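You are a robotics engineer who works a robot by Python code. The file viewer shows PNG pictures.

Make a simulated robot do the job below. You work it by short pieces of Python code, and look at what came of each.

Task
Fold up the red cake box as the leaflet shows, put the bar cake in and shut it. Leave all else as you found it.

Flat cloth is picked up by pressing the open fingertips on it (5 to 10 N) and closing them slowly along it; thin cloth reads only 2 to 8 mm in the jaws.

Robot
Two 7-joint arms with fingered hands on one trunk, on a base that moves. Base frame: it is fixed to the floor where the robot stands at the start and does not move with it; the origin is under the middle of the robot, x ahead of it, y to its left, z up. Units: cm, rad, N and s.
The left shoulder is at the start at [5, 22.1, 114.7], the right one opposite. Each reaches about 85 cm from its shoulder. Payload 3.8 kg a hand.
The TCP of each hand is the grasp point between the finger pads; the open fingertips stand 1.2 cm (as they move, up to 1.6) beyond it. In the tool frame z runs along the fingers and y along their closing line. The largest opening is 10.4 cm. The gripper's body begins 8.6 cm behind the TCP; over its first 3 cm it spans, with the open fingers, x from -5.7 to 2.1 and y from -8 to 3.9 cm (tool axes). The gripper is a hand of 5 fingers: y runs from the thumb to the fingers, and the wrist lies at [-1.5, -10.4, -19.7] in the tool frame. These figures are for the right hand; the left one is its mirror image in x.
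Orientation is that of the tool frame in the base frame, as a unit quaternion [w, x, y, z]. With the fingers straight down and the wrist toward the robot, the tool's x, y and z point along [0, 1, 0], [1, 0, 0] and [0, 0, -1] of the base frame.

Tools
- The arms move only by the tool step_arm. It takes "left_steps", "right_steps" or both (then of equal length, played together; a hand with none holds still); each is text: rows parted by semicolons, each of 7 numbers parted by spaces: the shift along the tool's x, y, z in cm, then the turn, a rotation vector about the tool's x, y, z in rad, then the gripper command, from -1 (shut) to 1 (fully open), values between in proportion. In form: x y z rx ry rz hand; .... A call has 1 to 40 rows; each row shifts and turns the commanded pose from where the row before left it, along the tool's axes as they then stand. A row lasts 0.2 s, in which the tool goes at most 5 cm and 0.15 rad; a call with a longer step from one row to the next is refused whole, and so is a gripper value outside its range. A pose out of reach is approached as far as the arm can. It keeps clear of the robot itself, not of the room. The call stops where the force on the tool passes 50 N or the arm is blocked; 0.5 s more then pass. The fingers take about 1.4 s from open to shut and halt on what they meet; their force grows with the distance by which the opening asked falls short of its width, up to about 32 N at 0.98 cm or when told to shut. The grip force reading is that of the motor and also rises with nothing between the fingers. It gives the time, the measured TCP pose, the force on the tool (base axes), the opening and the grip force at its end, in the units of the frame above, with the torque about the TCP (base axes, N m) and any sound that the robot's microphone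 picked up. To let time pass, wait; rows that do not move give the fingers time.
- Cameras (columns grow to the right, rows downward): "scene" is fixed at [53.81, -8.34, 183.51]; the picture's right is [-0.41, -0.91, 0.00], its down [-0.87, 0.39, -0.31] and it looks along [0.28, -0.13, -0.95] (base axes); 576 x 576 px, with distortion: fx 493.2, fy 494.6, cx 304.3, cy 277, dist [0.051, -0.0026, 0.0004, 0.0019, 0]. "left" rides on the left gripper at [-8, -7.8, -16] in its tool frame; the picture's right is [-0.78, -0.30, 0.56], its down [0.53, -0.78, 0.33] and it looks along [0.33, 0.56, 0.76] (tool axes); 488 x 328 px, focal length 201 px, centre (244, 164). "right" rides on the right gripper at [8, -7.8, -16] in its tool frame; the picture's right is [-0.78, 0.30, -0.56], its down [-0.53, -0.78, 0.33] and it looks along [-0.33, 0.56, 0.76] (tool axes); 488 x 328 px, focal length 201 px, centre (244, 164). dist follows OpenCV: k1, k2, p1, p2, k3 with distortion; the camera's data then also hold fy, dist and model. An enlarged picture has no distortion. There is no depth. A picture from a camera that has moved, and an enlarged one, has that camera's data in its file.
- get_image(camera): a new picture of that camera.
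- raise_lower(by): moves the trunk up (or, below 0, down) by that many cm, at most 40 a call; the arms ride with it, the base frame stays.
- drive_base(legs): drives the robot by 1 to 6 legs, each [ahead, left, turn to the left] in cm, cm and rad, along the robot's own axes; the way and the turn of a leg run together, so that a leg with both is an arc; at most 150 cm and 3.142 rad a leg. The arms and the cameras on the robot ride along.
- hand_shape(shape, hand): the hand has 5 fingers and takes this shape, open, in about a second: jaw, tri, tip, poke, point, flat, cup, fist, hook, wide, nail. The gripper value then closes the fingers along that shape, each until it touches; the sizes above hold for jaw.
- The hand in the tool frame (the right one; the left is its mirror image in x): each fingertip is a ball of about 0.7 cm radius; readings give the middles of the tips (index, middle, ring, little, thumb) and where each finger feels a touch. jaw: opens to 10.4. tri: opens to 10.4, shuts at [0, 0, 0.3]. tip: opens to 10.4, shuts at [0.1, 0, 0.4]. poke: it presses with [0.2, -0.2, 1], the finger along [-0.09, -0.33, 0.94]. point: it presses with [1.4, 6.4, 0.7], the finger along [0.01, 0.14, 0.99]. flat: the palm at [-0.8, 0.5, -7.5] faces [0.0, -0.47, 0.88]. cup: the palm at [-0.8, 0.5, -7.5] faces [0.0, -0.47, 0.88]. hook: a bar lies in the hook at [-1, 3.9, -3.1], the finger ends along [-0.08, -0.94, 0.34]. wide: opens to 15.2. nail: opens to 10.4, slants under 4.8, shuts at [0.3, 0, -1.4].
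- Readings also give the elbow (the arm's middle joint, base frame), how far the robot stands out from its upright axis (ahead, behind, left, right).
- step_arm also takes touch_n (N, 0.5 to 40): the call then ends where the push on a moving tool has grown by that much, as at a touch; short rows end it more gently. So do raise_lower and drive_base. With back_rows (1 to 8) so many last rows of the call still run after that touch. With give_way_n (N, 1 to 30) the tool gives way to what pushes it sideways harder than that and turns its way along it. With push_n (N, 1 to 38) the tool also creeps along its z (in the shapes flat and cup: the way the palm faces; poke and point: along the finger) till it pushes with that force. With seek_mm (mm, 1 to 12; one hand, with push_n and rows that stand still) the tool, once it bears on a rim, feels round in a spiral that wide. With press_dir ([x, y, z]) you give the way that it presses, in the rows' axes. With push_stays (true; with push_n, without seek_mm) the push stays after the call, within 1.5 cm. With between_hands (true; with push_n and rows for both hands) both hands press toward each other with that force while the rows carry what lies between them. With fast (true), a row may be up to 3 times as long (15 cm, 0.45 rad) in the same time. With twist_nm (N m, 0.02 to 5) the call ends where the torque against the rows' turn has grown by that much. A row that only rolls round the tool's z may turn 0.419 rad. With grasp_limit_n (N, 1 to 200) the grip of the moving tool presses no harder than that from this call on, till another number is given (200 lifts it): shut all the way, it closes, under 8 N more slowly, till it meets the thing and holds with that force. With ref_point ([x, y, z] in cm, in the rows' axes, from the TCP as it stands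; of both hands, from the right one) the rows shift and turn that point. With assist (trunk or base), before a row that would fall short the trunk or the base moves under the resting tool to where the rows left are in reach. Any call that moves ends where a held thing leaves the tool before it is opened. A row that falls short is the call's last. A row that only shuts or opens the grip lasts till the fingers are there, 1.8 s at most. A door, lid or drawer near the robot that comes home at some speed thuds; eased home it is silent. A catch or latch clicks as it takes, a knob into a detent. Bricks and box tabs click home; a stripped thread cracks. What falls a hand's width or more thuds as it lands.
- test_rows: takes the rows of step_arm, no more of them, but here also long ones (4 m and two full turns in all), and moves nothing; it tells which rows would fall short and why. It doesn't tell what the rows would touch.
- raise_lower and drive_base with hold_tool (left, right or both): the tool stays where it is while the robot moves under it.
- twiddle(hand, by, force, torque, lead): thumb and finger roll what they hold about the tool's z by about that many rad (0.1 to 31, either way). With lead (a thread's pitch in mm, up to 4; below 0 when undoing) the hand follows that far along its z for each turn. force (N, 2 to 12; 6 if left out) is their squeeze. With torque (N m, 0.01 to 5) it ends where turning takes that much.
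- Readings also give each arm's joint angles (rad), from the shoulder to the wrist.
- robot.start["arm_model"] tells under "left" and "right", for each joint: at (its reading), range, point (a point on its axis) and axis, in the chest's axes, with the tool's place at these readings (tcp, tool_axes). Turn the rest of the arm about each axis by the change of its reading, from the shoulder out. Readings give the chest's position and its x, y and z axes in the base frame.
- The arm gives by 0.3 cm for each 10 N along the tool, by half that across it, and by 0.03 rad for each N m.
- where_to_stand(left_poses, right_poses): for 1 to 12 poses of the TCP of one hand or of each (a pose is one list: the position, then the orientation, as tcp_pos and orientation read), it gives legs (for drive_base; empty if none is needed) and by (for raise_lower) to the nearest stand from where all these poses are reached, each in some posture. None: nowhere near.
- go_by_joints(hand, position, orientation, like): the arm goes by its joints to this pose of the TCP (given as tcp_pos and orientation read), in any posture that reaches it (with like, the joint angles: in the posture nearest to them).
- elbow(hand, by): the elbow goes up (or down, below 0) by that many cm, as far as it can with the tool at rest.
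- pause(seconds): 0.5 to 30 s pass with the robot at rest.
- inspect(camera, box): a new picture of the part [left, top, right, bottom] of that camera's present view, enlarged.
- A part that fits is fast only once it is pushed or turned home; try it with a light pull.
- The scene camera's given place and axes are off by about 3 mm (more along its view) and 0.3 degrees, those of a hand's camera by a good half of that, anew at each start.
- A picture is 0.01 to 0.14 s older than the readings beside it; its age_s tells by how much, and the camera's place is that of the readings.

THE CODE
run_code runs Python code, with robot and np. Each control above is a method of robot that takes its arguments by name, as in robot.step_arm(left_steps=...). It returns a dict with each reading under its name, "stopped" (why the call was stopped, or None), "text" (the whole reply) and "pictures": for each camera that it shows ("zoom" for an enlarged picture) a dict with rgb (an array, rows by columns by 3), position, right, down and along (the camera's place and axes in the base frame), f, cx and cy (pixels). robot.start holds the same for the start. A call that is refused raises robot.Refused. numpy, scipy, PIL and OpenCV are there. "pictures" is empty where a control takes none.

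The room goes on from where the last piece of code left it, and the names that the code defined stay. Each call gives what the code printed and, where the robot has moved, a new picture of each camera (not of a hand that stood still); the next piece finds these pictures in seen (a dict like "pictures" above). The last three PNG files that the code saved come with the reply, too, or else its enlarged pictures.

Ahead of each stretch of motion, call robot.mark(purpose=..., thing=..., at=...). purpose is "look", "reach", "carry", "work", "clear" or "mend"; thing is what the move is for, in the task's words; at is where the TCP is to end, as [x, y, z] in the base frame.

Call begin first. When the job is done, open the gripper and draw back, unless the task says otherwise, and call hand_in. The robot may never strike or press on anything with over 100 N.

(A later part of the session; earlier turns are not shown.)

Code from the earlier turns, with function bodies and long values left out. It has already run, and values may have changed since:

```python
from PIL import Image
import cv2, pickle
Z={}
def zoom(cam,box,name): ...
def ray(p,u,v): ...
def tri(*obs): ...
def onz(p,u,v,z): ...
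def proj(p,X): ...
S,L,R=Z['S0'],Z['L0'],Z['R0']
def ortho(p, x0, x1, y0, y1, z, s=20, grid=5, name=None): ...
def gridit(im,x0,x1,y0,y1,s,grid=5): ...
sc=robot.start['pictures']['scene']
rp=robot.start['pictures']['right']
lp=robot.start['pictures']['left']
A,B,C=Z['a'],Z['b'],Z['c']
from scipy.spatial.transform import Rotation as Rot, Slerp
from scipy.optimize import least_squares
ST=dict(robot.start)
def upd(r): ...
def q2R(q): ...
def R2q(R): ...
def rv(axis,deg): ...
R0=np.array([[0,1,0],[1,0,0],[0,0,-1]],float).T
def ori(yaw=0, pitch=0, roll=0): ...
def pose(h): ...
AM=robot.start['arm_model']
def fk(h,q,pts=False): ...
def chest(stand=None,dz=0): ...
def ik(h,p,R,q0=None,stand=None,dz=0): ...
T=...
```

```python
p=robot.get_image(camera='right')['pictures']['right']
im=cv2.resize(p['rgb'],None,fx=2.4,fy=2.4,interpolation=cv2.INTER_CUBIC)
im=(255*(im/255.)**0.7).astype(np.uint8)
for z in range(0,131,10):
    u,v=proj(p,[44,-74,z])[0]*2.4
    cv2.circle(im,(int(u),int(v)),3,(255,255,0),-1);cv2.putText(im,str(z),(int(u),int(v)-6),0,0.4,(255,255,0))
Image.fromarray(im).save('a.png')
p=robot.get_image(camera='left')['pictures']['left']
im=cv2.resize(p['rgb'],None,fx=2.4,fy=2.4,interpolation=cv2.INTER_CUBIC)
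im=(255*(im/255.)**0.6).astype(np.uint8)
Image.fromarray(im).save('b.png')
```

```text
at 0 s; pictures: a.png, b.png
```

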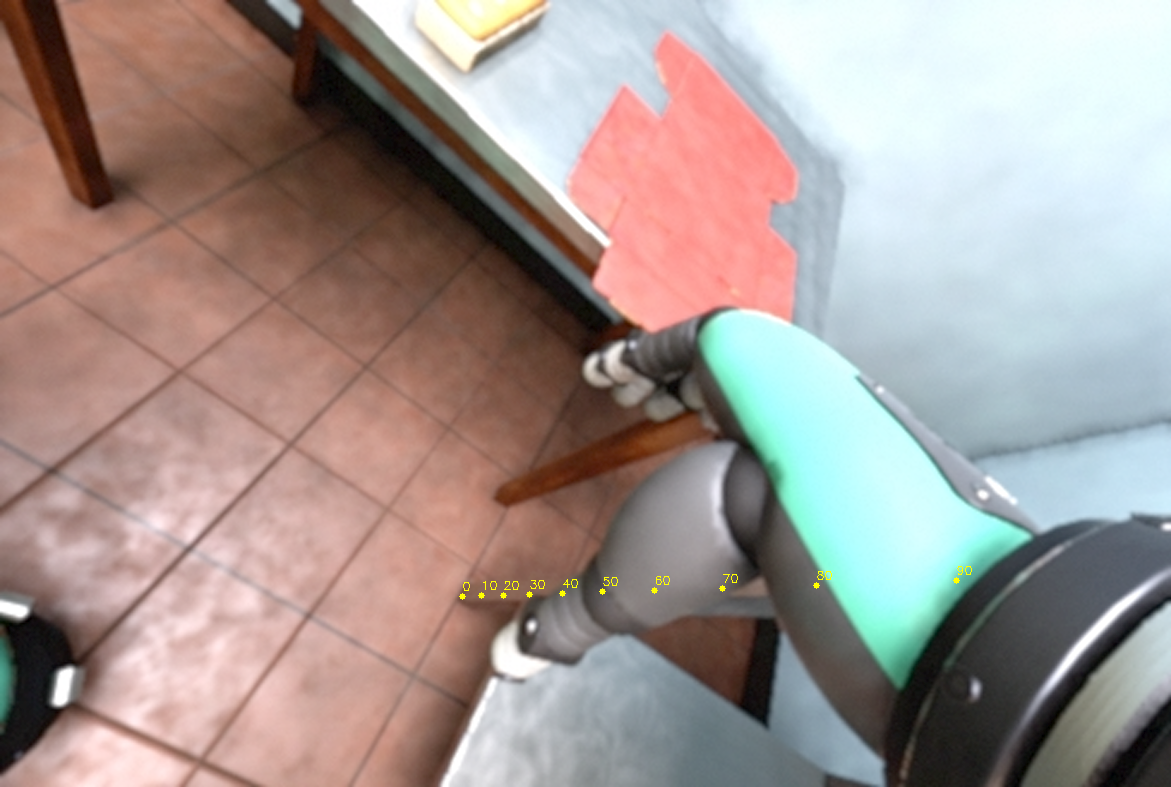

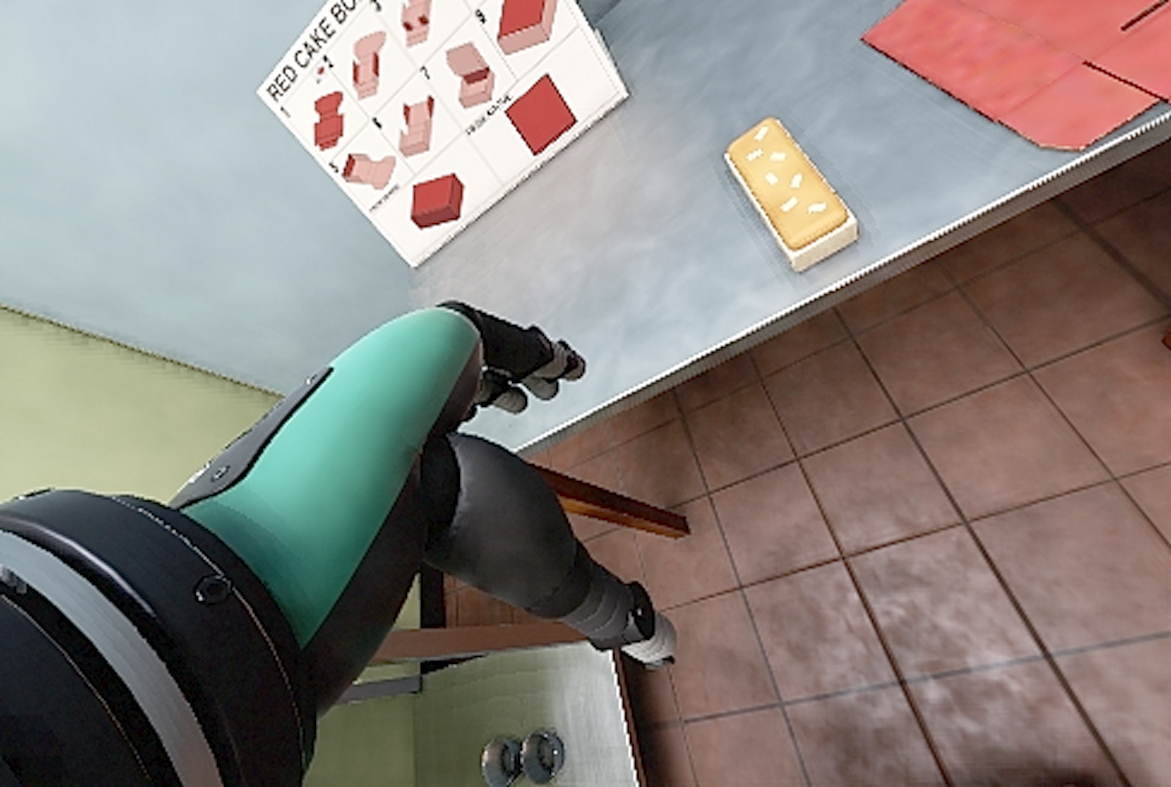

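```python
def smooth_path(p0,R0_,wps,vmax=4.0,wmax=0.14):
    # wps: list of (p,R,grip[,vmax]); piecewise linear, returns list of (p,R,g)
    out=[];p,R=p0,R0_
    for w in wps:
        p1,R1,g=np.array(w[0],float),w[1],w[2]; v=w[3] if len(w)>3 else vmax
        r=Rot.from_matrix(R.T@R1).as_rotvec()
        n=max(1,int(np.ceil(max(np.linalg.norm(p1-p)/v,np.linalg.norm(r)/wmax)-1e-6)))
        for i in range(1,n+1):
            out.append((p+(p1-p)*i/n,R@Rot.from_rotvec(r*i/n).as_matrix(),g))
        p,R=p1,R1
    return out
def rows_of(p,R,path):
    rows=[]
    for p1,R1,g in path:
        d=R.T@(p1-p);r=Rot.from_matrix(R.T@R1).as_rotvec()
        rows.append(' '.join(f'{x:.4f}' for x in np.r_[d,r,g]));p,R=p1,R1
    return rows
def show(r,hs=('left','right')):
    print('stopped:',r.get('stopped'),'t',r.get('time_s'),[ (k,r[k]) for k in r if 'sound' in k or 'heard' in k])
    for h in hs:
        if h+'_tcp_pos' in r:
            print(' ',h,r[h+'_tcp_pos'],r[h+'_orientation'],'F',r[h+'_ft_force'],'gap',r[h+'_finger_gap'],'gf',r[h+'_gripper_force'],'elb',r[h+'_elbow'])
def mkrows(left=None,right=None,vmax=4.0):
    a={}
    paths={h:smooth_path(*pose(h),w,vmax) for h,w in(('left',left),('right',right)) if w}
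    n=max(len(v) for v in paths.values())
    for h,pa in paths.items():
        pa=pa+[pa[-1]]*(n-len(pa))
        a[h+'_steps']='; '.join(rows_of(*pose(h),pa))
    return a
def go(left=None,right=None,vmax=4.0,verbose=False,**kw):
    r=upd(robot.step_arm(**mkrows(left,right,vmax),**kw))
    if verbose: print(r['text'])
    else: show(r,[h for h,w in(('left',left),('right',right)) if w])
    return r
def test(left=None,right=None,vmax=4.0):
    r=robot.test_rows(**mkrows(left,right,vmax));print(r['text']);return r
def handcam(h,p,R):
    s=1 if h=='right' else -1
    return dict(position=p+R@[8*s,-7.8,-16],right=R@np.array([-0.78,0.30*s,-0.56*s]),down=R@np.array([-0.53*s,-0.78,0.33]),along=R@np.array([-0.33*s,0.56,0.76]),f=201,cx=244,cy=164)
for yaw,pit in [(-45,0),(-45,20),(-55,20)]:
    c=handcam('right',np.array([40,-36,100.]),ori(yaw,pit))
    print(yaw,pit,proj(c,[[44,-72,90],[20,-70,90],[35,-85,90],[35,-85,110],[44,-72,130]]).round(0).tolist())
test(right=[((40,-36,100),ori(-45,20),1)])
```

```text
-45 0 [[325.0, 151.0], [364.0, 250.0], [361.0, 174.0], [458.0, 145.0], [679.0, -5.0]]
-45 20 [[294.0, 178.0], [352.0, 269.0], [329.0, 197.0], [396.0, 159.0], [478.0, 46.0]]
-55 20 [[280.0, 159.0], [337.0, 238.0], [312.0, 174.0], [372.0, 133.0], [449.0, 21.0]]
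right hand would fall short: row 4, 5, 6, 7 (row 4: joint 4 at its end (1 is at the shoulder); short by 1.2 cm and 0.07 rad; the last pose is in reach with the trunk moved by 10.0 cm; with assist the robot looks for a place from which the rows are in reach)
right fingertips at the last pose, as now bent (base frame): [[44.4, -39.5, 101.7], [43.3, -40.8, 101.6], [42.0, -41.9, 102.0], [40.3, -42.4, 103.7], [36.2, -32.1, 97.8]]
at 0 s; pictures: scene
```

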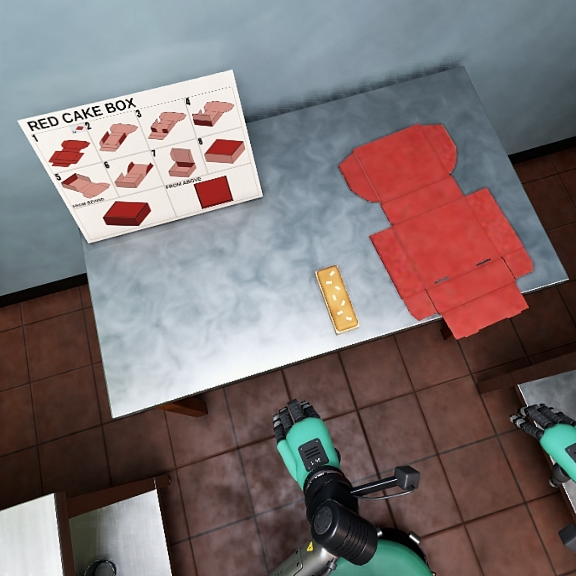

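```python
for p,yaw,pit in [((50,-34,95),-55,15),((52,-30,95),-55,15),((52,-30,95),-65,15),((50,-26,94),-60,10)]:
    p=np.array(p,float)
    c=handcam('right',p,ori(yaw,pit))
    print(p,yaw,pit,proj(c,[[44,-72,90],[20,-70,90],[35,-85,90],[35,-85,110],[44,-72,130]]).round(0).tolist())
    print(ik('right',p,ori(yaw,pit),[0.8,0.8,-1,2,0.5,-1,1.5]))
print(ik('right',np.array([49,-15,92.]),ori(32),[0.8,0.8,-1,2,0.5,-1,0.5]))
```

```text
[ 50. -34.  95.] -55 15 [[328.0, 171.0], [390.0, 259.0], [356.0, 184.0], [435.0, 145.0], [578.0, 26.0]]
(array([ 1.66561743,  1.16666738, -1.62395346,  2.13368726,  0.64301234,
       -1.80514123,  1.85400252]), 0.0, array([ 19., -48., 114.]), 0.2)
[ 52. -30.  95.] -55 15 [[336.0, 173.0], [396.0, 256.0], [362.0, 185.0], [438.0, 149.0], [569.0, 43.0]]
(array([ 1.80645718,  0.99904742, -1.77635925,  2.04766044,  0.72881536,
       -1.81791617,  1.95393486]), 0.0, array([ 23., -45., 116.]), 0.19)
[ 52. -30.  95.] -65 15 [[320.0, 150.0], [377.0, 220.0], [344.0, 158.0], [411.0, 118.0], [528.0, 11.0]]
(array([ 1.95373013,  0.88215373, -1.94605016,  1.95248901,  0.89576822,
       -1.86612559,  2.14039708]), 0.0, array([ 25., -43., 119.]), 0.14)
[ 50. -26.  94.] -60 10 [[339.0, 143.0], [392.0, 218.0], [363.0, 154.0], [439.0, 117.0], [581.0, 2.0]]
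(array([ 1.96044228,  0.86953955, -1.93788686,  2.0364726 ,  0.96670694,
       -1.82579992,  2.16718522]), 0.0, array([ 26., -43., 119.]), 0.18)
(array([ 1.21069179,  1.08510163, -1.10581275,  2.10020607,  1.12118   ,
       -1.1013181 ,  0.43778899]), 0.0, array([ 20., -47., 108.]), 0.41)
at 0 s; pictures: none, as the robot has not moved
```

```python
mask=np.zeros((328,488),np.uint8)
cv2.fillPoly(mask,[np.array([(245,145),(300,127),(335,135),(410,195),(432,218),(488,215),(488,328),(368,328),(368,310),(315,240),(210,283),(205,265),(270,190),(300,182),(245,160)])],1)
pts=np.array([[x,y,z] for x in(44,32,20) for y in(-72,-85) for z in(88,100,110)],float)
res=[]
for p in [(42,-40,92),(46,-36,92),(50,-30,92),(40,-44,90)]:
  for yaw in range(-60,21,10):
    for pit in range(-10,51,10):
      for roll in range(-60,61,10):
        R=ori(yaw,pit,roll);c=handcam('right',np.array(p,float),R)
        dep=(pts-c['position'])@c['along'];uv=proj(c,pts)
        ok=[d>0 and 0<u<487 and 0<v<327 and not mask[int(v),int(u)] for (u,v),d in zip(uv,dep)]
        ang=np.degrees(Rot.from_matrix(R@R0.T).magnitude())
        res.append((sum(ok),round(ang),p,yaw,pit,roll))
for n in(10,13,16,18):
    best=sorted([r for r in res if r[0]>=n],key=lambda r:r[1])[:3]
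    for b in best: print(b,ik('right',np.array(b[2],float),ori(*b[3:]),[0.8,0.8,-1,2,0.5,-1,1.5]))
```

```text
(np.int64(10), 53, (50, -30, 92), -10, -10, -50) (array([ 1.94052816,  0.70760726, -2.07055975,  1.83292188,  0.91799771,
       -1.82362158,  1.06830155]), 0.0, array([ 29., -39., 119.]), 0.18)
(np.int64(10), 54, (42, -40, 92), -50, 20, 0) (array([ 0.66321237,  1.57758876, -0.82038496,  2.4377391 ,  0.37416161,
       -1.61748817,  1.83671654]), 0.01, array([  8., -51., 114.]), 0.08)
(np.int64(11), 56, (42, -40, 92), -50, 10, 20) (array([-0.29847694,  0.73631077,  0.45823028,  2.46062709,  0.29734276,
       -1.44602084,  1.26378645]), 0.01, array([ -1., -43.,  95.]), 0.05)
(np.int64(13), 62, (42, -40, 92), -60, 10, 10) (array([ 0.52637992,  1.66119706, -0.61691303,  2.40203477,  0.627243  ,
       -1.50980284,  2.04515004]), 0.0, array([  7., -51., 116.]), 0.11)
(np.int64(13), 62, (50, -30, 92), -60, 10, 10) (array([ 1.5491781 ,  1.12092381, -1.57033126,  2.15347618,  0.64240412,
       -1.77254896,  2.11149943]), 0.0, array([ 20., -47., 112.]), 0.23)
(13, 65, (42, -40, 92), -60, -10, -20) (array([ 1.81506539,  1.27623052, -1.751088  ,  1.94989204,  1.13152493,
       -1.86917103,  1.58586927]), 0.0, array([ 16., -49., 115.]), 0.14)
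(np.int64(16), 78, (46, -36, 92), -60, 30, 30) (array([-0.08066229,  0.23020311, -0.01799975,  2.38539818, -0.72739881,
       -1.35639462,  1.40688222]), 0.0, array([  2., -29.,  86.]), 0.13)
(np.int64(16), 78, (40, -44, 90), -60, 30, 30) (array([ 0.9519458 ,  1.72382351, -1.48069748,  2.46983026, -0.11709969,
       -1.5306119 ,  2.63004935]), 0.01, array([  4., -51., 116.]), 0.04)
(np.int64(16), 83, (40, -44, 90), -50, 40, 40) (array([ 0.91705783,  1.7203671 , -1.62797316,  2.4243729 , -0.46342803,
       -1.52241969,  2.8887492 ]), 0.0, array([  4., -51., 116.]), 0.09)
at 0 s; pictures: none, as the robot has not moved
```

```python
robot.mark(purpose="look",thing="side stand beside the table",at=[50,-30,92])
r=upd(robot.go_by_joints(hand='right',position=[50,-30,92],orientation=R2q(ori(-60,10,10)),like=[1.55,1.12,-1.57,2.15,0.64,-1.77,2.11]))
print(r['text'])
p=robot.get_image(camera='right')['pictures']['right']
im=cv2.resize(p['rgb'],None,fx=2.4,fy=2.4,interpolation=cv2.INTER_CUBIC)
im=(255*(im/255.)**0.8).astype(np.uint8)
for z in range(0,131,10):
    u,v=proj(p,[44,-74,z])[0]*2.4
    cv2.circle(im,(int(u),int(v)),3,(255,255,0),-1);cv2.putText(im,str(z),(int(u),int(v)-6),0,0.4,(255,255,0))
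Image.fromarray(im).save('a.png')
```

```text
time_s: 2.6
left_tcp_pos: [53.35, -10.03, 98.1]
left_orientation: [0.0, 0.707, 0.707, 0.001]
left_ft_force: [0.8, 0.2, 0.3]
left_torque: [-0.02, 0.0, 0.02]
left_finger_gap: 10.36
left_gripper_force: 0.0
left_shape: jaw
left_fingertips: [[-0.58, 5.82, 0.25], [1.11, 5.88, 0.45], [2.86, 6.01, 0.01], [4.35, 5.68, -1.93], [0.01, -5.93, 0.18]]
left_joint angles: [1.276, -0.01, -1.014, 1.531, 0.417, -1.794, 1.056]
left_elbow: [32.08, 19.25, 103.75]
right_tcp_pos: [49.96, -29.97, 92.04]
right_orientation: [0.061, 0.96, 0.25, 0.108]
right_ft_force: [-0.2, 0.0, -0.2]
right_torque: [-0.01, 0.0, -0.01]
right_finger_gap: 10.37
right_gripper_force: 0.1
right_shape: jaw
right_fingertips: [[0.61, 5.79, 0.34], [-1.11, 5.87, 0.35], [-2.81, 5.88, -0.04], [-4.34, 5.6, -1.85], [-0.05, -5.86, 0.16]]
right_joint angles: [1.443, 1.117, -1.463, 2.155, 0.604, -1.796, 2.084]
right_elbow: [19.88, -47.1, 110.84]
trunk travel left (down, up): [-22.5, 23.1]
robot x, y, heading: [-0.2, -0.19, 0.003]
stands out: [61.0, 35.6, 33.7, 53.7]
chest position: [1.04, 0.02, 115.41]
chest axes: [[0.9902, 0.0, -0.1395], [0.0, 1.0, -0.0002], [0.1395, 0.0002, 0.9902]]
at 3 s; pictures: scene, right, a.png
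```

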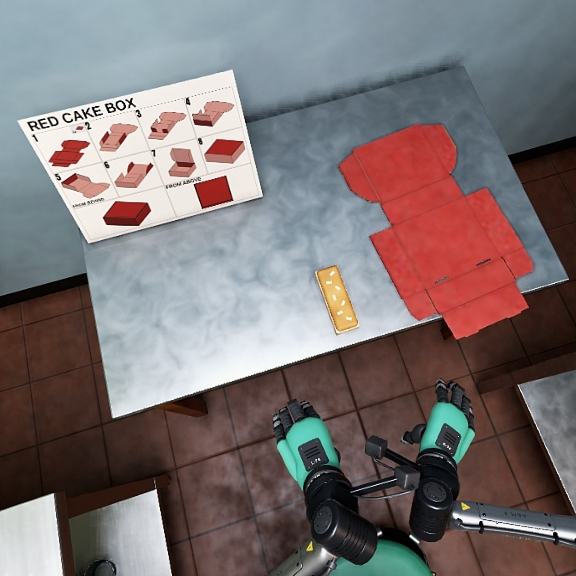

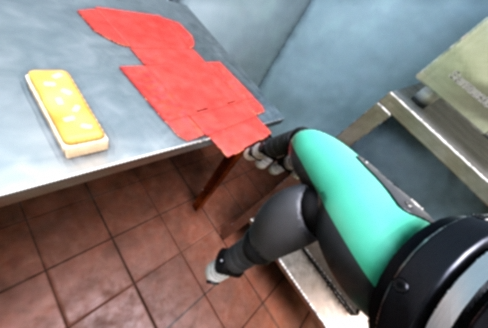

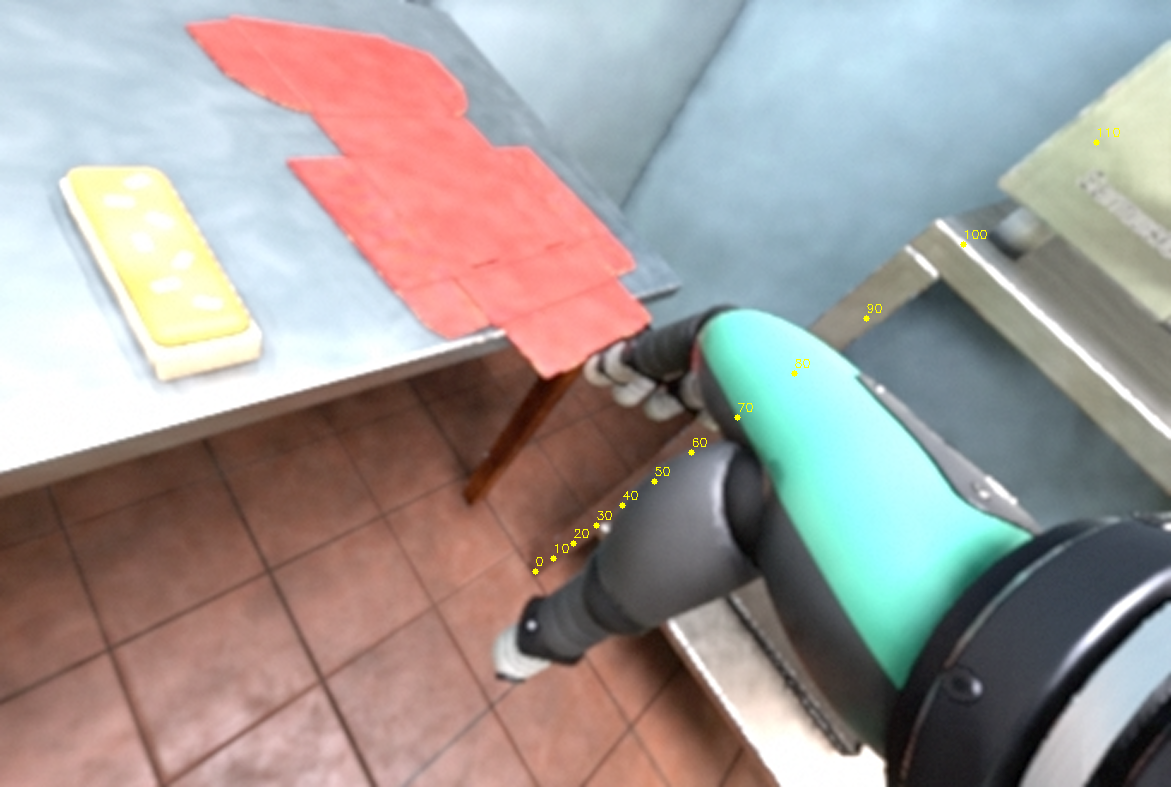

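```python
sc=robot.get_image(camera='scene')['pictures']['scene']
x0,x1,y0,y1,s=35,140,-90,45,8
Image.fromarray(gridit(ortho(sc,x0,x1,y0,y1,76.5,s),x0,x1,y0,y1,s,10)).save('a.png')
print(onz(sc,90,243,76.5),onz(sc,263,197,76.5))
print(tri((sc,263,197),(lp,262,40)),tri((sc,90,243),(lp,173,111)),tri((sc,19,120),(lp,107,39)))
```

```text
[113.56499236  19.28474463  76.5       ] [108.17699279 -21.84472508  76.5       ]
(array([108.22, -21.89,  76.43]), [np.float64(0.04), np.float64(0.04)]) (array([113.67,  19.18,  76.44]), [np.float64(0.14), np.float64(0.14)]) (array([128.4 ,  17.47, 102.44]), [np.float64(0.16), np.float64(0.16)])
at 3 s; pictures: a.png
```

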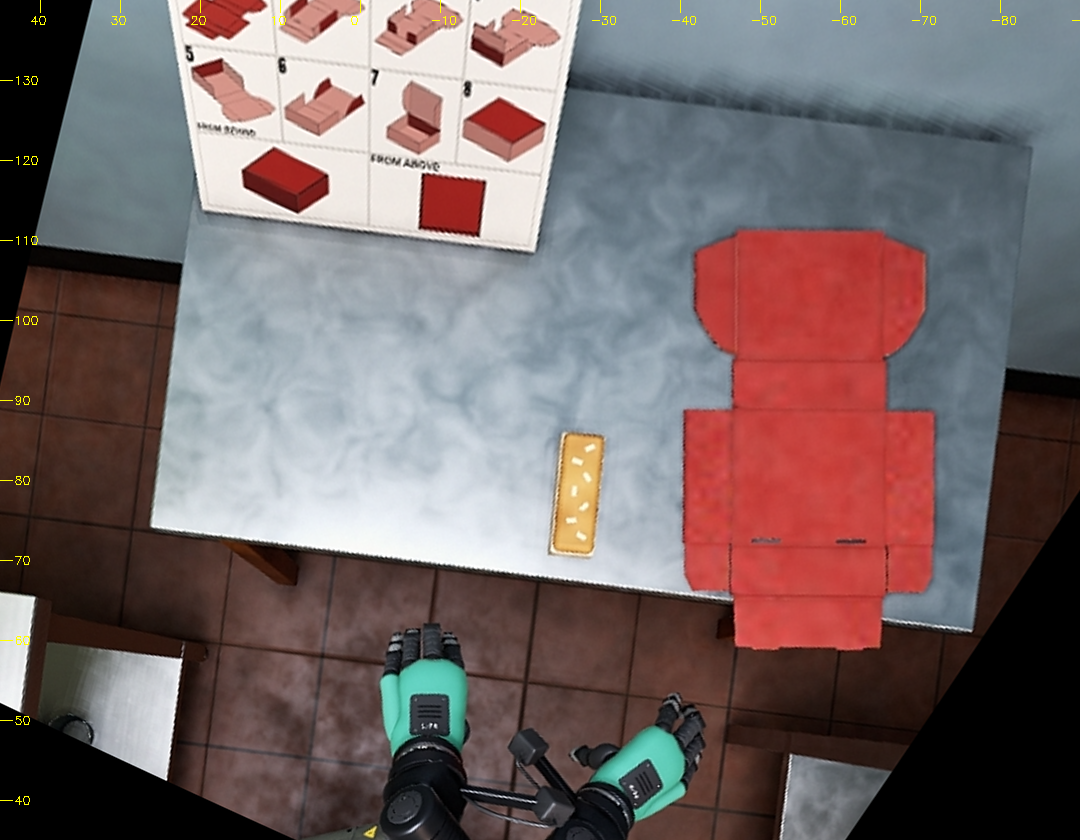

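```python
TH=-7.3
Q=rv([0,0,1],TH);O=np.array([70.9,0,0])
def W(u,v,z): return O+Q@np.array([u,v,z],float)
def UV(p): return (Q.T@(np.array(p,float)-O).T).T
def drive_to(u,v,th=TH,**kw):
    x,y,h=ST['robot x, y, heading'];t=W(u,v,0);dth=np.radians(th)-h
    d=rv([0,0,1],-np.degrees(h+dth/2))@(t-[x,y,0])
    r=upd(robot.drive_base(legs=[[float(d[0]),float(d[1]),float(dth)]],**kw));show(r);print(r['robot x, y, heading'],UV(list(r['robot x, y, heading'][:2])+[0]));return r
robot.mark(purpose="reach",thing="bar cake",at=[77,-27,98])
r=drive_to(-45,-16)
```

```text
stopped: None t 5.6 []
  left [76.27, -27.01, 98.2] [0.0, 0.752, 0.66, -0.001] F [0.8, 1.1, -0.7] gap 10.36 gf 0.0 elb [59.1, 5.13, 104.17]
  right [70.44, -46.27, 91.88] [0.067, 0.975, 0.187, 0.103] F [0.4, -0.2, 0.3] gap 10.37 gf 0.1 elb [38.36, -59.31, 111.3]
[24.29, -10.14, -0.13] [-44.94376484 -15.98029105   0.        ]
at 6 s; pictures: scene, right, left
```

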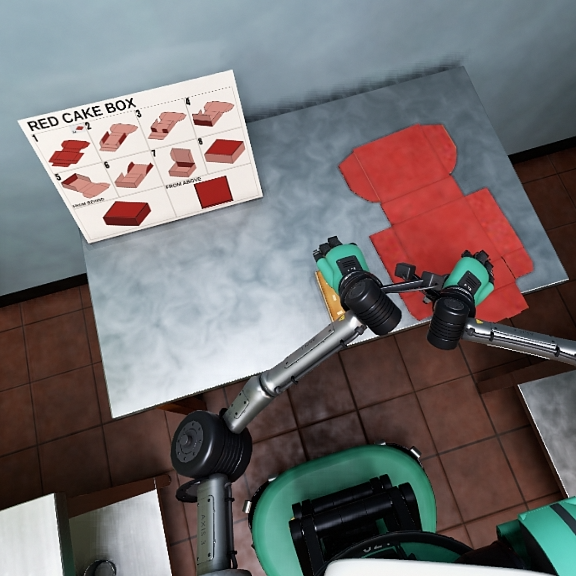

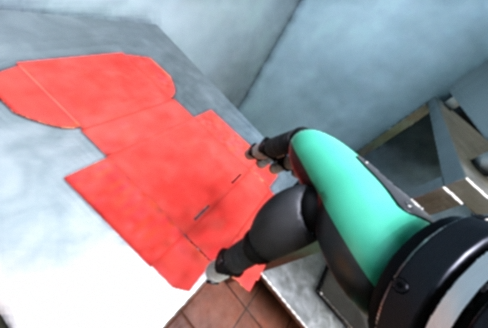

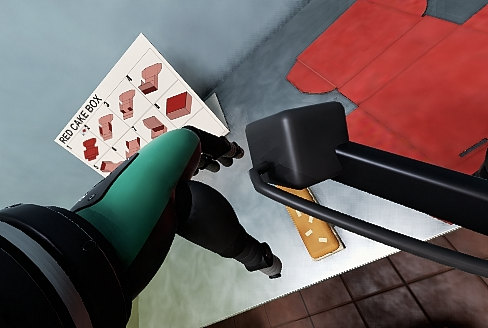

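```python
robot.mark(purpose="reach",thing="bar cake",at=[77.4,-26.9,85])
Lw=[((77.4,-26.9,85),ori(-95.7),0.6)]
Rw=[((79.3,-61,82),ori(-0.4,0.9),1)]
t=test(Lw,Rw)
if 'short' not in t['text']:
    r=go(Lw,Rw)
```

```text
every row is in reach
left fingertips at the last pose, as now bent (base frame): [[76.2, -32.4, 84.7], [77.9, -32.7, 84.6], [79.6, -33.0, 85.0], [81.1, -32.8, 86.9], [78.0, -20.9, 84.9]]
right fingertips at the last pose, as now bent (base frame): [[84.9, -60.5, 81.9], [85.0, -62.2, 81.9], [85.0, -63.9, 82.3], [84.8, -65.4, 84.2], [73.2, -61.0, 81.9]]
stopped: None t 8.5 []
  left [77.3, -26.61, 85.17] [0.0, 0.999, -0.05, 0.002] F [0.0, 0.6, 0.8] gap 8.17 gf 0.0 elb [58.84, 8.55, 101.48]
  right [79.34, -60.98, 82.12] [0.005, 0.711, 0.703, 0.006] F [0.5, -0.3, -0.9] gap 10.37 gf 0.0 elb [36.82, -59.85, 110.91]
at 9 s; pictures: scene, right, left
```

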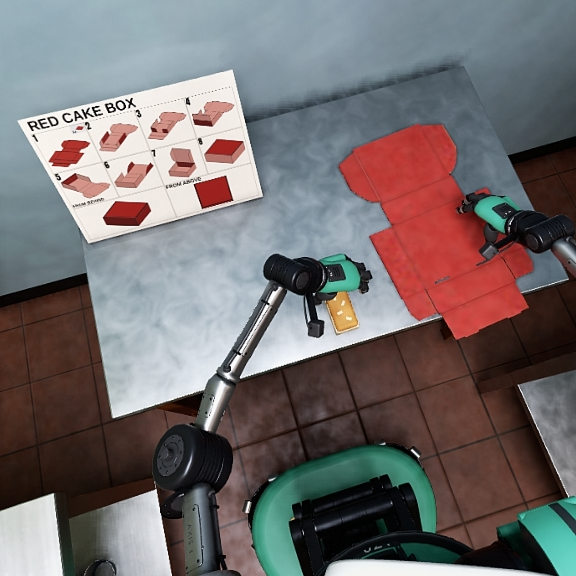

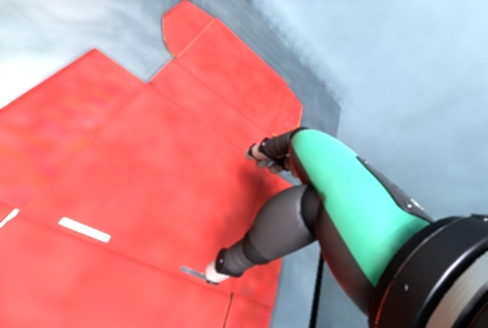

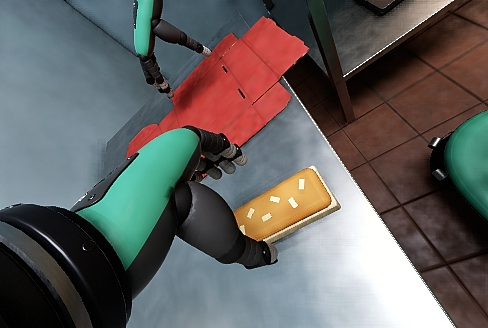

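```python
r=robot.get_image(camera='left');print(r.keys());print(r['text'])
a=zoom('left',[220,150,360,260],'a')
```

```text
dict_keys(['stopped', 'text', 'taken', 'pictures'])
taken
a (328, 488, 3) 600.4 106.8 41.7
at 9 s; pictures: a.png
```

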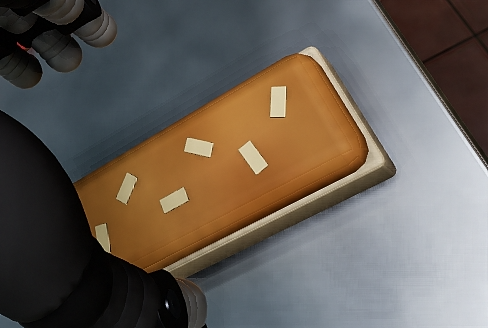

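```python
A=Z['a']
print(tri((S,177,355),(A,278,101)),tri((S,145,333),(A,253,157)),tri((S,124,279),(A,174,199)))
print('FL top',tri((S,131,403),(A,386,162)),'FL bot',tri((S,134,413),(A,396,174)),'FR top',tri((S,215,380),(A,313,45)))
for uv in [(386,162),(313,45),(165,269),(280,215)]: print(onz(A,*uv,78.9).round(2))
print(A['position'],handcam('left',*pose('left'))['position'])
```

```text
(array([ 72.47, -27.09,  80.21]), [np.float64(0.31), np.float64(0.31)]) (array([ 74.26, -25.72,  80.9 ]), [np.float64(0.26), np.float64(0.26)]) (array([ 77.4 , -25.77,  81.93]), [np.float64(0.15), np.float64(0.15)])
FL top (array([ 71.04, -23.66,  78.47]), [np.float64(0.14), np.float64(0.14)]) FL bot (array([ 71.32, -24.41,  72.74]), [np.float64(0.16), np.float64(0.16)]) FR top (array([ 70.39, -28.87,  78.43]), [np.float64(0.26), np.float64(0.26)])
[ 71.11 -23.66  78.9 ]
[ 70.6  -28.78  78.9 ]
[ 80.39 -24.71  78.9 ]
[ 75.26 -24.08  78.9 ]
[ 69.89 -18.14 101.3 ] [ 70.05496674 -18.04698532 101.13947941]
at 9 s; pictures: none, as the robot has not moved
```

```python
robot.mark(purpose="reach",thing="bar cake",at=[77.3,-26.95,78.3])
Rc=ori(-96)
r=go(left=[((77.3,-26.95,79.5),Rc,0.55,3),((77.3,-26.95,78.3),Rc,0.5,1.2)])
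r=upd(robot.step_arm(left_steps="0 0 0 0 0 0 -1",grasp_limit_n=8));print(r['text'])
```

```text
stopped: None t 9.7 []
  left [77.29, -26.96, 78.26] [-0.001, 0.999, -0.052, -0.001] F [-0.2, 0.0, -0.3] gap 7.74 gf 0.0 elb [56.96, 7.28, 99.68]
time_s: 11.2
left_tcp_pos: [77.29, -26.94, 78.27]
left_orientation: [-0.002, 0.999, -0.052, -0.001]
left_ft_force: [0.0, 0.5, 1.0]
left_mean force: [-0.08, -0.19, 0.24]
left_torque: [0.05, -0.01, -0.04]
left_finger_gap: 5.02
left_gripper_force: 7.8
left_shape: jaw
left_fingertips: [[-0.61, 3.09, 0.47], [1.08, 3.1, 0.38], [2.64, 2.88, 0.03], [4.35, 2.95, -1.14], [0.01, -3.55, 0.3]]
left_touch: [[-0.58, 2.46, 0.35], [1.09, 2.47, 0.41], [2.7, 2.4, 0.03], -, [0.0, -2.84, 0.33]]
left_joint angles: [1.117, 0.052, -1.037, 0.967, 1.309, -1.148, -0.904]
left_elbow: [56.96, 7.28, 99.68]
right_tcp_pos: [79.37, -60.99, 82.14]
right_orientation: [0.005, 0.711, 0.703, 0.006]
right_ft_force: [0.1, 1.0, -0.6]
right_mean force: [0.09, -0.12, 0.11]
right_torque: [-0.03, 0.0, 0.0]
right_finger_gap: 10.37
right_gripper_force: 0.1
right_shape: jaw
right_fingertips: [[0.61, 5.79, 0.34], [-1.11, 5.87, 0.35], [-2.81, 5.88, -0.04], [-4.34, 5.6, -1.85], [-0.05, -5.86, 0.16]]
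right_joint angles: [1.417, 1.162, -1.553, 1.299, 1.508, -0.637, 0.033]
right_elbow: [36.92, -59.87, 111.0]
left joints allow a turn about the tool's z of: [0.349, -2.269]
trunk travel left (down, up): [-22.6, 23.0]
robot x, y, heading: [24.27, -10.13, -0.13]
stands out: [68.5, 37.8, 36.5, 53.1]
chest position: [25.63, -10.24, 115.39]
chest axes: [[0.9818, -0.1296, -0.139], [0.1309, 0.9914, 0.0001], [0.1378, -0.0183, 0.9903]]
at 11 s; pictures: scene, left
```

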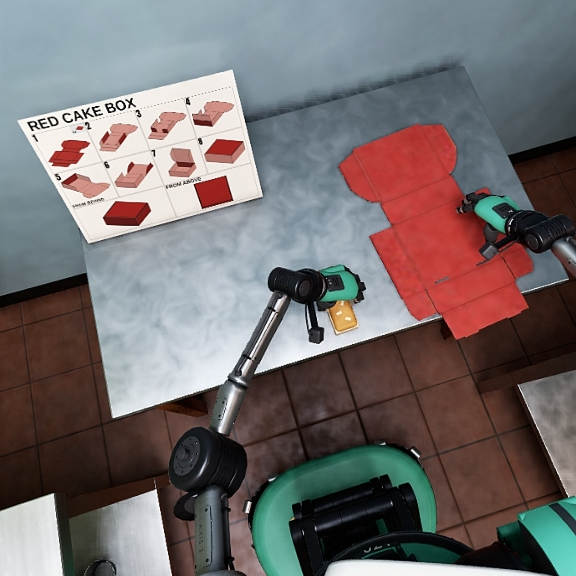

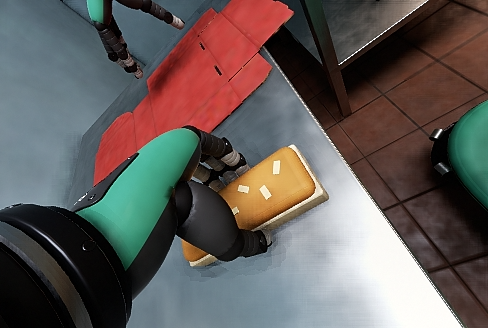

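```python
pk=W(10,4,78.3);Rk=ori(-75)
print(pk,ik('left',pk,Rk))
robot.mark(purpose="carry",thing="bar cake",at=pk.round(1).tolist())
p,R=pose('left')
Lw=[(p+[0,0.5,1.5],R,-1,1.5),(p+[0.3,3,3],R,-1,3),(pk+[-0.3,-3,3],Rk,-1,4),(pk+[0,-0.7,1.6],Rk,-1,3),(pk+[0,0,0.6],Rk,-1,1.3)]
t=test(Lw)
if 'short' not in t['text']:
    r=go(Lw); print(r.get('left_mean force'))
    r=go(left=[(pk+[0,0,-0.25],Rk,-1,0.3)],touch_n=3)
```

```text
[81.32720286  2.69693168 78.3       ] (array([ 0.89407782,  0.81674065, -0.86802034,  1.4396627 ,  1.52471924,
       -1.08616483, -0.86744156]), 0.0, array([ 51.,  29., 100.]), 0.92)
every row is in reach
left fingertips at the last pose, as now bent (base frame): [[81.6, -0.6, 78.3], [83.3, -0.1, 78.3], [84.8, 0.4, 78.7], [86.3, 0.9, 79.9], [80.5, 6.0, 78.4]]
stopped: None t 13.9 []
  left [81.44, 2.6, 78.69] [0.001, 0.992, 0.13, -0.001] F [-0.6, 0.1, -2.3] gap 4.78 gf 8.2 elb [51.09, 28.5, 99.44]
None
stopped: stopped in row 3 (left hand): the force on the tool changed by as much as was asked; the commanded pose now lies on the row's line, as far along as the tool got t 15.3 []
  left [81.4, 2.67, 78.3] [0.0, 0.992, 0.13, 0.0] F [-0.4, -0.7, -0.7] gap 4.8 gf 8.3 elb [50.76, 28.11, 99.41]
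at 15 s; pictures: scene, left
```

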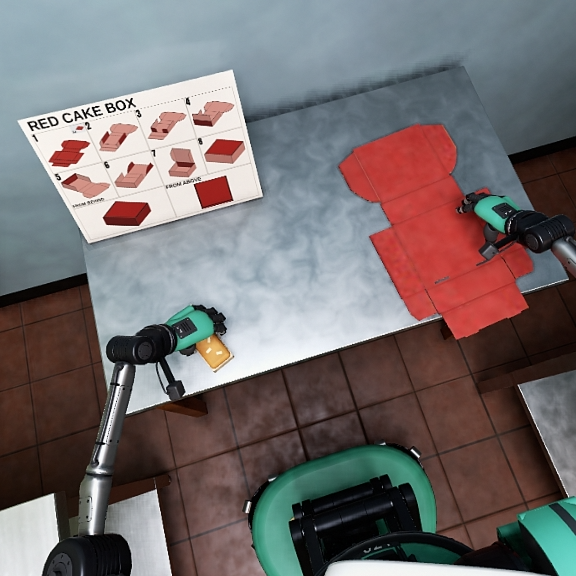

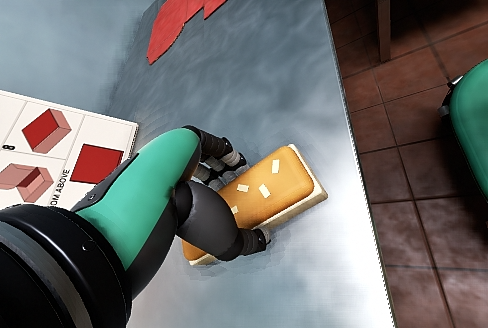

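```python
CAKE=(np.array([81.4,2.67,78.3]),Rk)
pre=W(10.5,-9,85);Rn=ori(TH-90)
robot.mark(purpose="clear",thing="bar cake",at=pre.round(1).tolist())
p,R=pose('left')
r=upd(robot.step_arm(left_steps="0 0 0 0 0 0 0.5"))
r=go(left=[(p+[0,0,5.5],R,0.5,2.8),(p+[0,-3,7],R,0.5,3),(pre,Rn,0.2,4)])
robot.mark(purpose="reach",thing="red cake box blank",at=[79.3,-61,77.6])
Rh=ori(-0.4,0.9)
r=go(right=[((79.3,-61,78.4),Rh,1,2),((79.3,-61,77.0),Rh,1,0.3)],touch_n=3,verbose=True)
```

```text
stopped: None t 18.6 []
  left [80.27, -10.33, 85.07] [0.0, 0.998, -0.063, 0.0] F [0.0, -0.5, 0.3] gap 6.18 gf 0.0 elb [56.72, 19.49, 100.74]
time_s: 21.8
left_tcp_pos: [80.15, -10.23, 84.95]
left_orientation: [-0.001, 0.998, -0.062, -0.001]
left_ft_force: [-0.6, -1.1, -0.6]
left_torque: [-0.01, -0.02, 0.0]
left_finger_gap: 6.23
left_gripper_force: 0.1
left_shape: jaw
left_fingertips: [[-0.58, 3.74, 0.32], [1.05, 3.79, 0.42], [2.79, 3.86, 0.15], [4.24, 4.02, -1.23], [0.02, -3.97, 0.32]]
left_joint angles: [1.091, 0.476, -0.88, 1.312, 1.477, -1.377, -0.983]
left_elbow: [56.72, 19.49, 100.74]
right_tcp_pos: [79.3, -61.1, 77.29]
right_orientation: [0.005, 0.711, 0.703, 0.007]
right_ft_force: [-0.1, -0.1, 1.2]
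right_torque: [0.0, -0.05, -0.01]
right_finger_gap: 10.37
right_gripper_force: 0.1
right_shape: jaw
right_fingertips: [[0.61, 5.79, 0.34], [-1.11, 5.87, 0.35], [-2.81, 5.88, -0.04], [-4.34, 5.6, -1.85], [-0.05, -5.86, 0.16]]
right_touch: [-, [-0.93, 6.22, 1.29], -, -, -]
right_joint angles: [1.318, 1.1, -1.55, 1.203, 1.538, -0.539, -0.021]
right_elbow: [37.68, -58.95, 109.21]
right joints allow a turn about the tool's z of: [0.0, 0.0]
trunk travel left (down, up): [-22.7, 22.9]
robot x, y, heading: [24.27, -10.13, -0.13]
stands out: [68.6, 37.8, 41.5, 52.0]
chest position: [25.61, -10.22, 115.42]
chest axes: [[0.9818, -0.1297, -0.1385], [0.1309, 0.9914, 0.0], [0.1373, -0.0181, 0.9904]]
stopped in row 7 (right hand): the force on the tool changed by as much as was asked; the commanded pose now lies on the row's line, as far along as the tool got
at 22 s; pictures: scene, right, left
```

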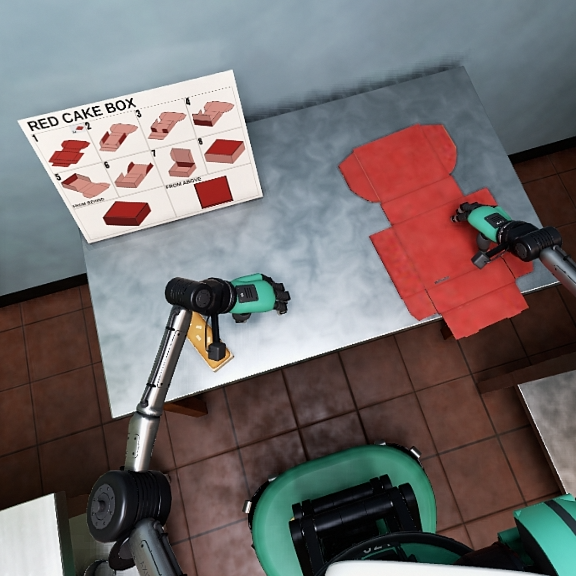

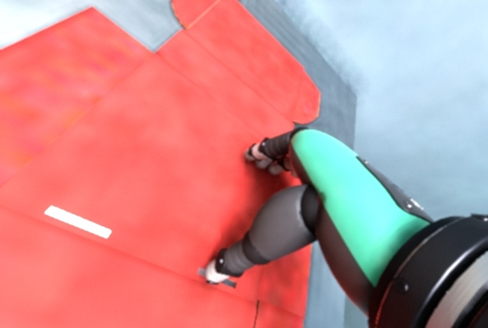

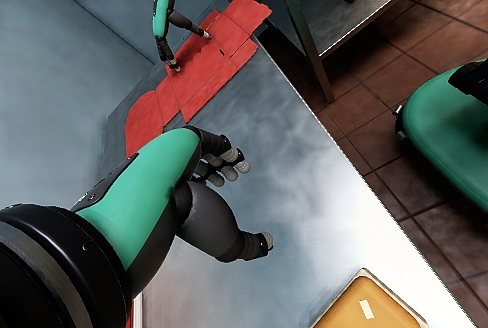

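```python
B0=(np.array([71.6,-56.05,0]),-0.4);B1=(W(-1.5,-27,0),TH)
p,R=pose('right')
loc=rv([0,0,1],-B0[1])@(p-B0[0])
def dragpose(s):
    su=1-(1-s)**1.6
    a,b=UV(B0[0]),UV(B1[0]);o=W(a[0]+(b[0]-a[0])*su,a[1]+(b[1]-a[1])*s,0);yw=B0[1]+(B1[1]-B0[1])*su
    return o+rv([0,0,1],yw)@loc, rv([0,0,1],yw-B0[1])@R_d0
R_d0=R.copy()
robot.mark(purpose="carry",thing="red cake box blank",at=dragpose(1)[0].round(1).tolist())
wp=[(p,R,1)]*3+[(*dragpose(s),1) for s in [0.02,0.05,0.1,0.16,0.22,0.28,0.34,0.4,0.45]]
r=go(right=wp,push_n=7,push_stays=True,verbose=True)
```

```text
time_s: 24.7
left_tcp_pos: [80.11, -10.22, 84.98]
left_orientation: [-0.001, 0.998, -0.062, 0.0]
left_ft_force: [-0.1, -0.1, -0.3]
left_torque: [-0.01, -0.01, -0.02]
left_finger_gap: 6.23
left_gripper_force: 0.1
left_shape: jaw
left_fingertips: [[-0.58, 3.74, 0.32], [1.05, 3.79, 0.42], [2.79, 3.86, 0.15], [4.24, 4.02, -1.23], [0.02, -3.97, 0.32]]
left_joint angles: [1.091, 0.476, -0.88, 1.312, 1.477, -1.377, -0.983]
left_elbow: [56.72, 19.49, 100.74]
right_tcp_pos: [74.75, -48.21, 77.23]
right_orientation: [0.009, 0.737, 0.676, 0.01]
right_ft_force: [0.5, -2.6, 7.0]
right_still pressing with: 7
right_torque: [-0.17, -0.36, -0.1]
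right_finger_gap: 9.45
right_gripper_force: 0.1
right_shape: jaw
right_fingertips: [[0.61, 5.79, 0.34], [-1.06, 5.81, 0.35], [-2.81, 5.88, -0.04], [-4.34, 5.6, -1.85], [0.01, -5.76, 0.12]]
right_touch: [-, [-1.01, 6.13, 1.07], -, -, [-0.01, -5.87, 0.85]]
right_joint angles: [1.246, 1.19, -1.539, 1.744, 0.787, -0.688, 0.878]
right_elbow: [35.33, -60.04, 108.99]
right joints allow a turn about the tool's z of: [2.967, -0.349]
trunk travel left (down, up): [-22.7, 22.9]
robot x, y, heading: [24.27, -10.13, -0.13]
stands out: [62.4, 37.8, 41.5, 54.7]
chest position: [25.46, -10.08, 115.54]
chest axes: [[0.9819, -0.1297, -0.1379], [0.131, 0.9914, -0.0002], [0.1367, -0.0179, 0.9905]]
at 25 s; pictures: scene, right
```

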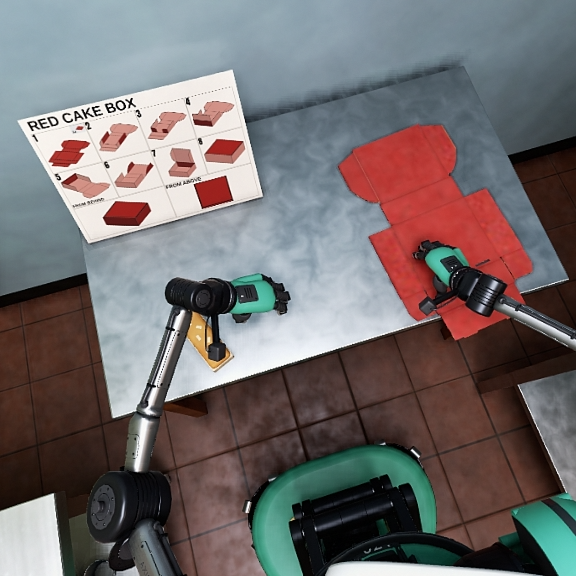

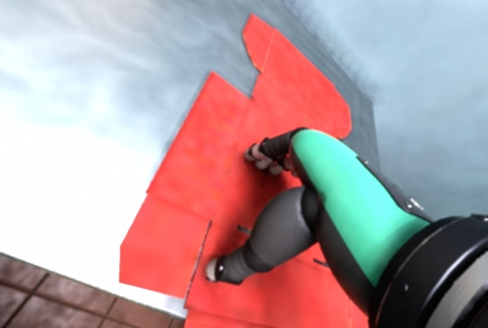

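```python
def top(x0,x1,y0,y1,z=76.65,s=18,name='o',grid=5):
    # rectified scene view, base axes
    sc=robot.get_image(camera='scene')['pictures']['scene']
    im=ortho(sc,x0,x1,y0,y1,z,s)
    n=int(np.ceil((x1-x0)/25));m=int(np.ceil((y1-y0)/25))
    for i in range(n):
        for j in range(m):
            xa,xb=x0+(x1-x0)*i/n,x0+(x1-x0)*(i+1)/n;ya,yb=y0+(y1-y0)*j/m,y0+(y1-y0)*(j+1)/m
            uv=proj(sc,[[x,y,z] for x in(xa,xb) for y in(ya,yb)])
            bx=[int(max(0,uv[:,0].min()-4)),int(max(0,uv[:,1].min()-4)),int(min(576,uv[:,0].max()+4)),int(min(576,uv[:,1].max()+4))]
            p=robot.inspect(camera='scene',box=bx)['pictures']['zoom']
            o=ortho(p,x0,x1,y0,y1,z,s)
            mk=ortho({**p,'rgb':np.full_like(p['rgb'],255)},x0,x1,y0,y1,z,s)[...,0]>254
            mk=cv2.erode(mk.astype(np.uint8),np.ones((5,5)))>0
            im[mk]=o[mk]
    Image.fromarray(gridit(im,x0,x1,y0,y1,s,grid)).save(name+'.png');return im
im=top(55,118,-80,-22)
a=zoom('right',[190,110,330,300],'a')
b=zoom('left',[140,20,240,90],'b')
```

```text
a (328, 488, 3) 347.6 216.4 93.2
b (328, 488, 3) 943.4 497.0 674.7
at 34 s; pictures: o.png, a.png, b.png
```

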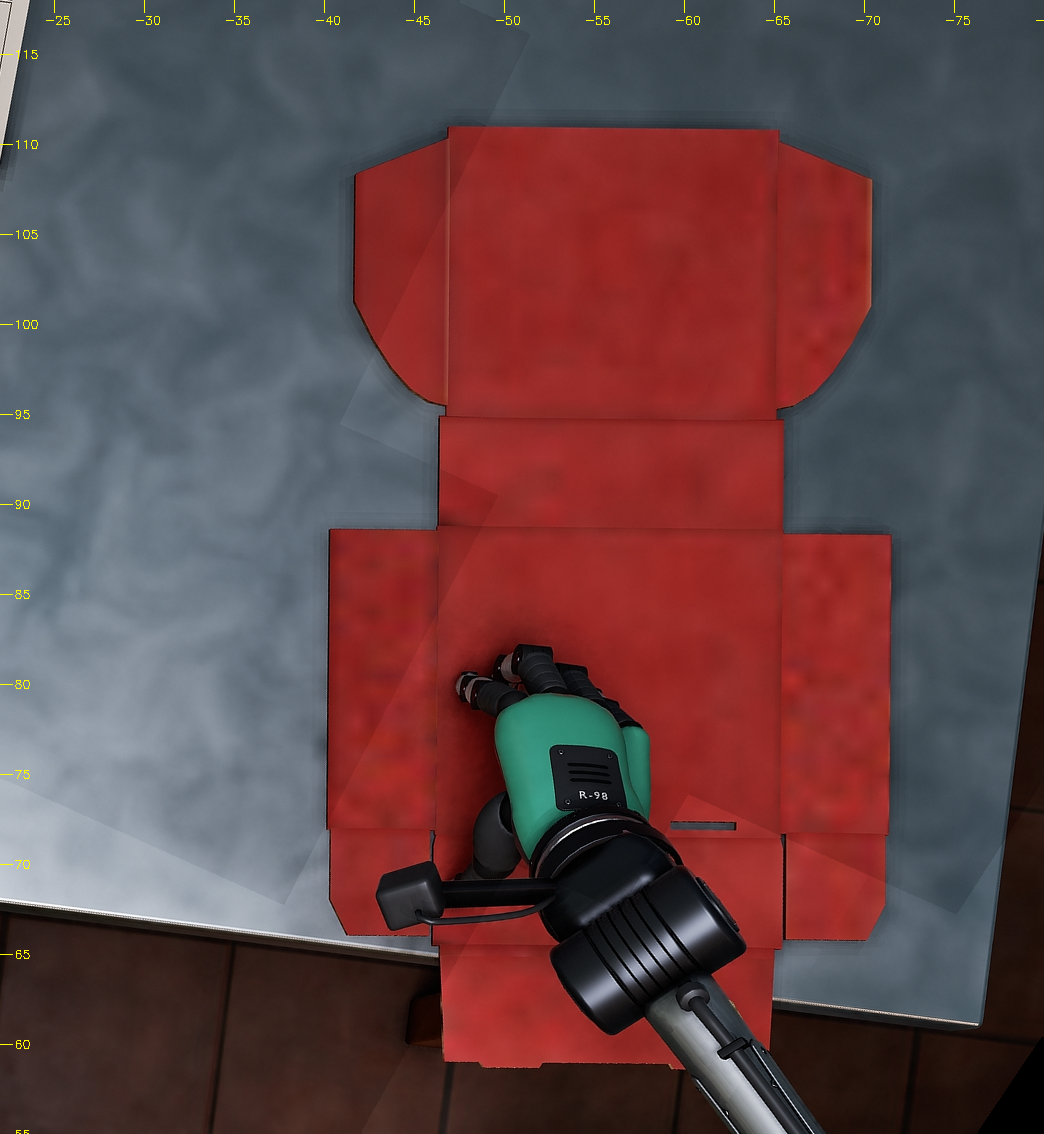

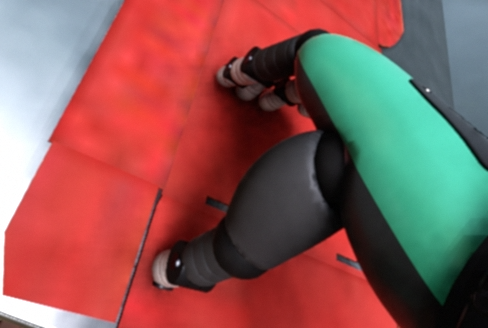

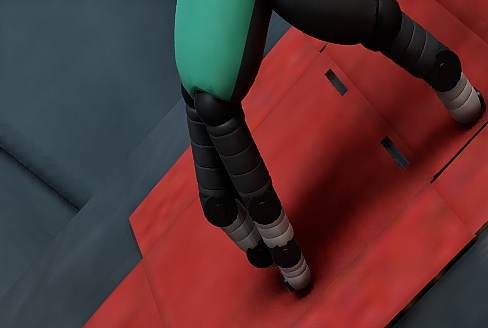

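```python
robot.mark(purpose="mend",thing="red cake box blank",at=[82.3,-60.5,77])
p,R=pose('right')
r=go(right=[(p+[0.3,-0.5,1.5],R,1,2),((82.3,-60.5,79),ori(-0.5,0),1,4)])
r=upd(robot.hand_shape(shape='wide',hand='right'));print(r['right_fingertips'],r['right_tcp_pos'])
b=zoom('left',[130,10,230,80],'b')
```

```text
stopped: None t 35.9 []
  right [82.34, -60.59, 78.82] [-0.004, 0.709, 0.705, -0.006] F [0.0, 0.2, -0.2] gap 10.4 gf 0.2 elb [41.13, -57.04, 107.89]
[[0.63, 8.12, -1.35], [-1.03, 8.21, -1.28], [-2.76, 8.18, -1.51], [-4.35, 7.22, -3.17], [-0.08, -8.27, -1.47]] [82.35, -60.59, 78.77]
b (328, 488, 3) 943.4 543.9 721.6
at 37 s; pictures: scene, right, b.png
```

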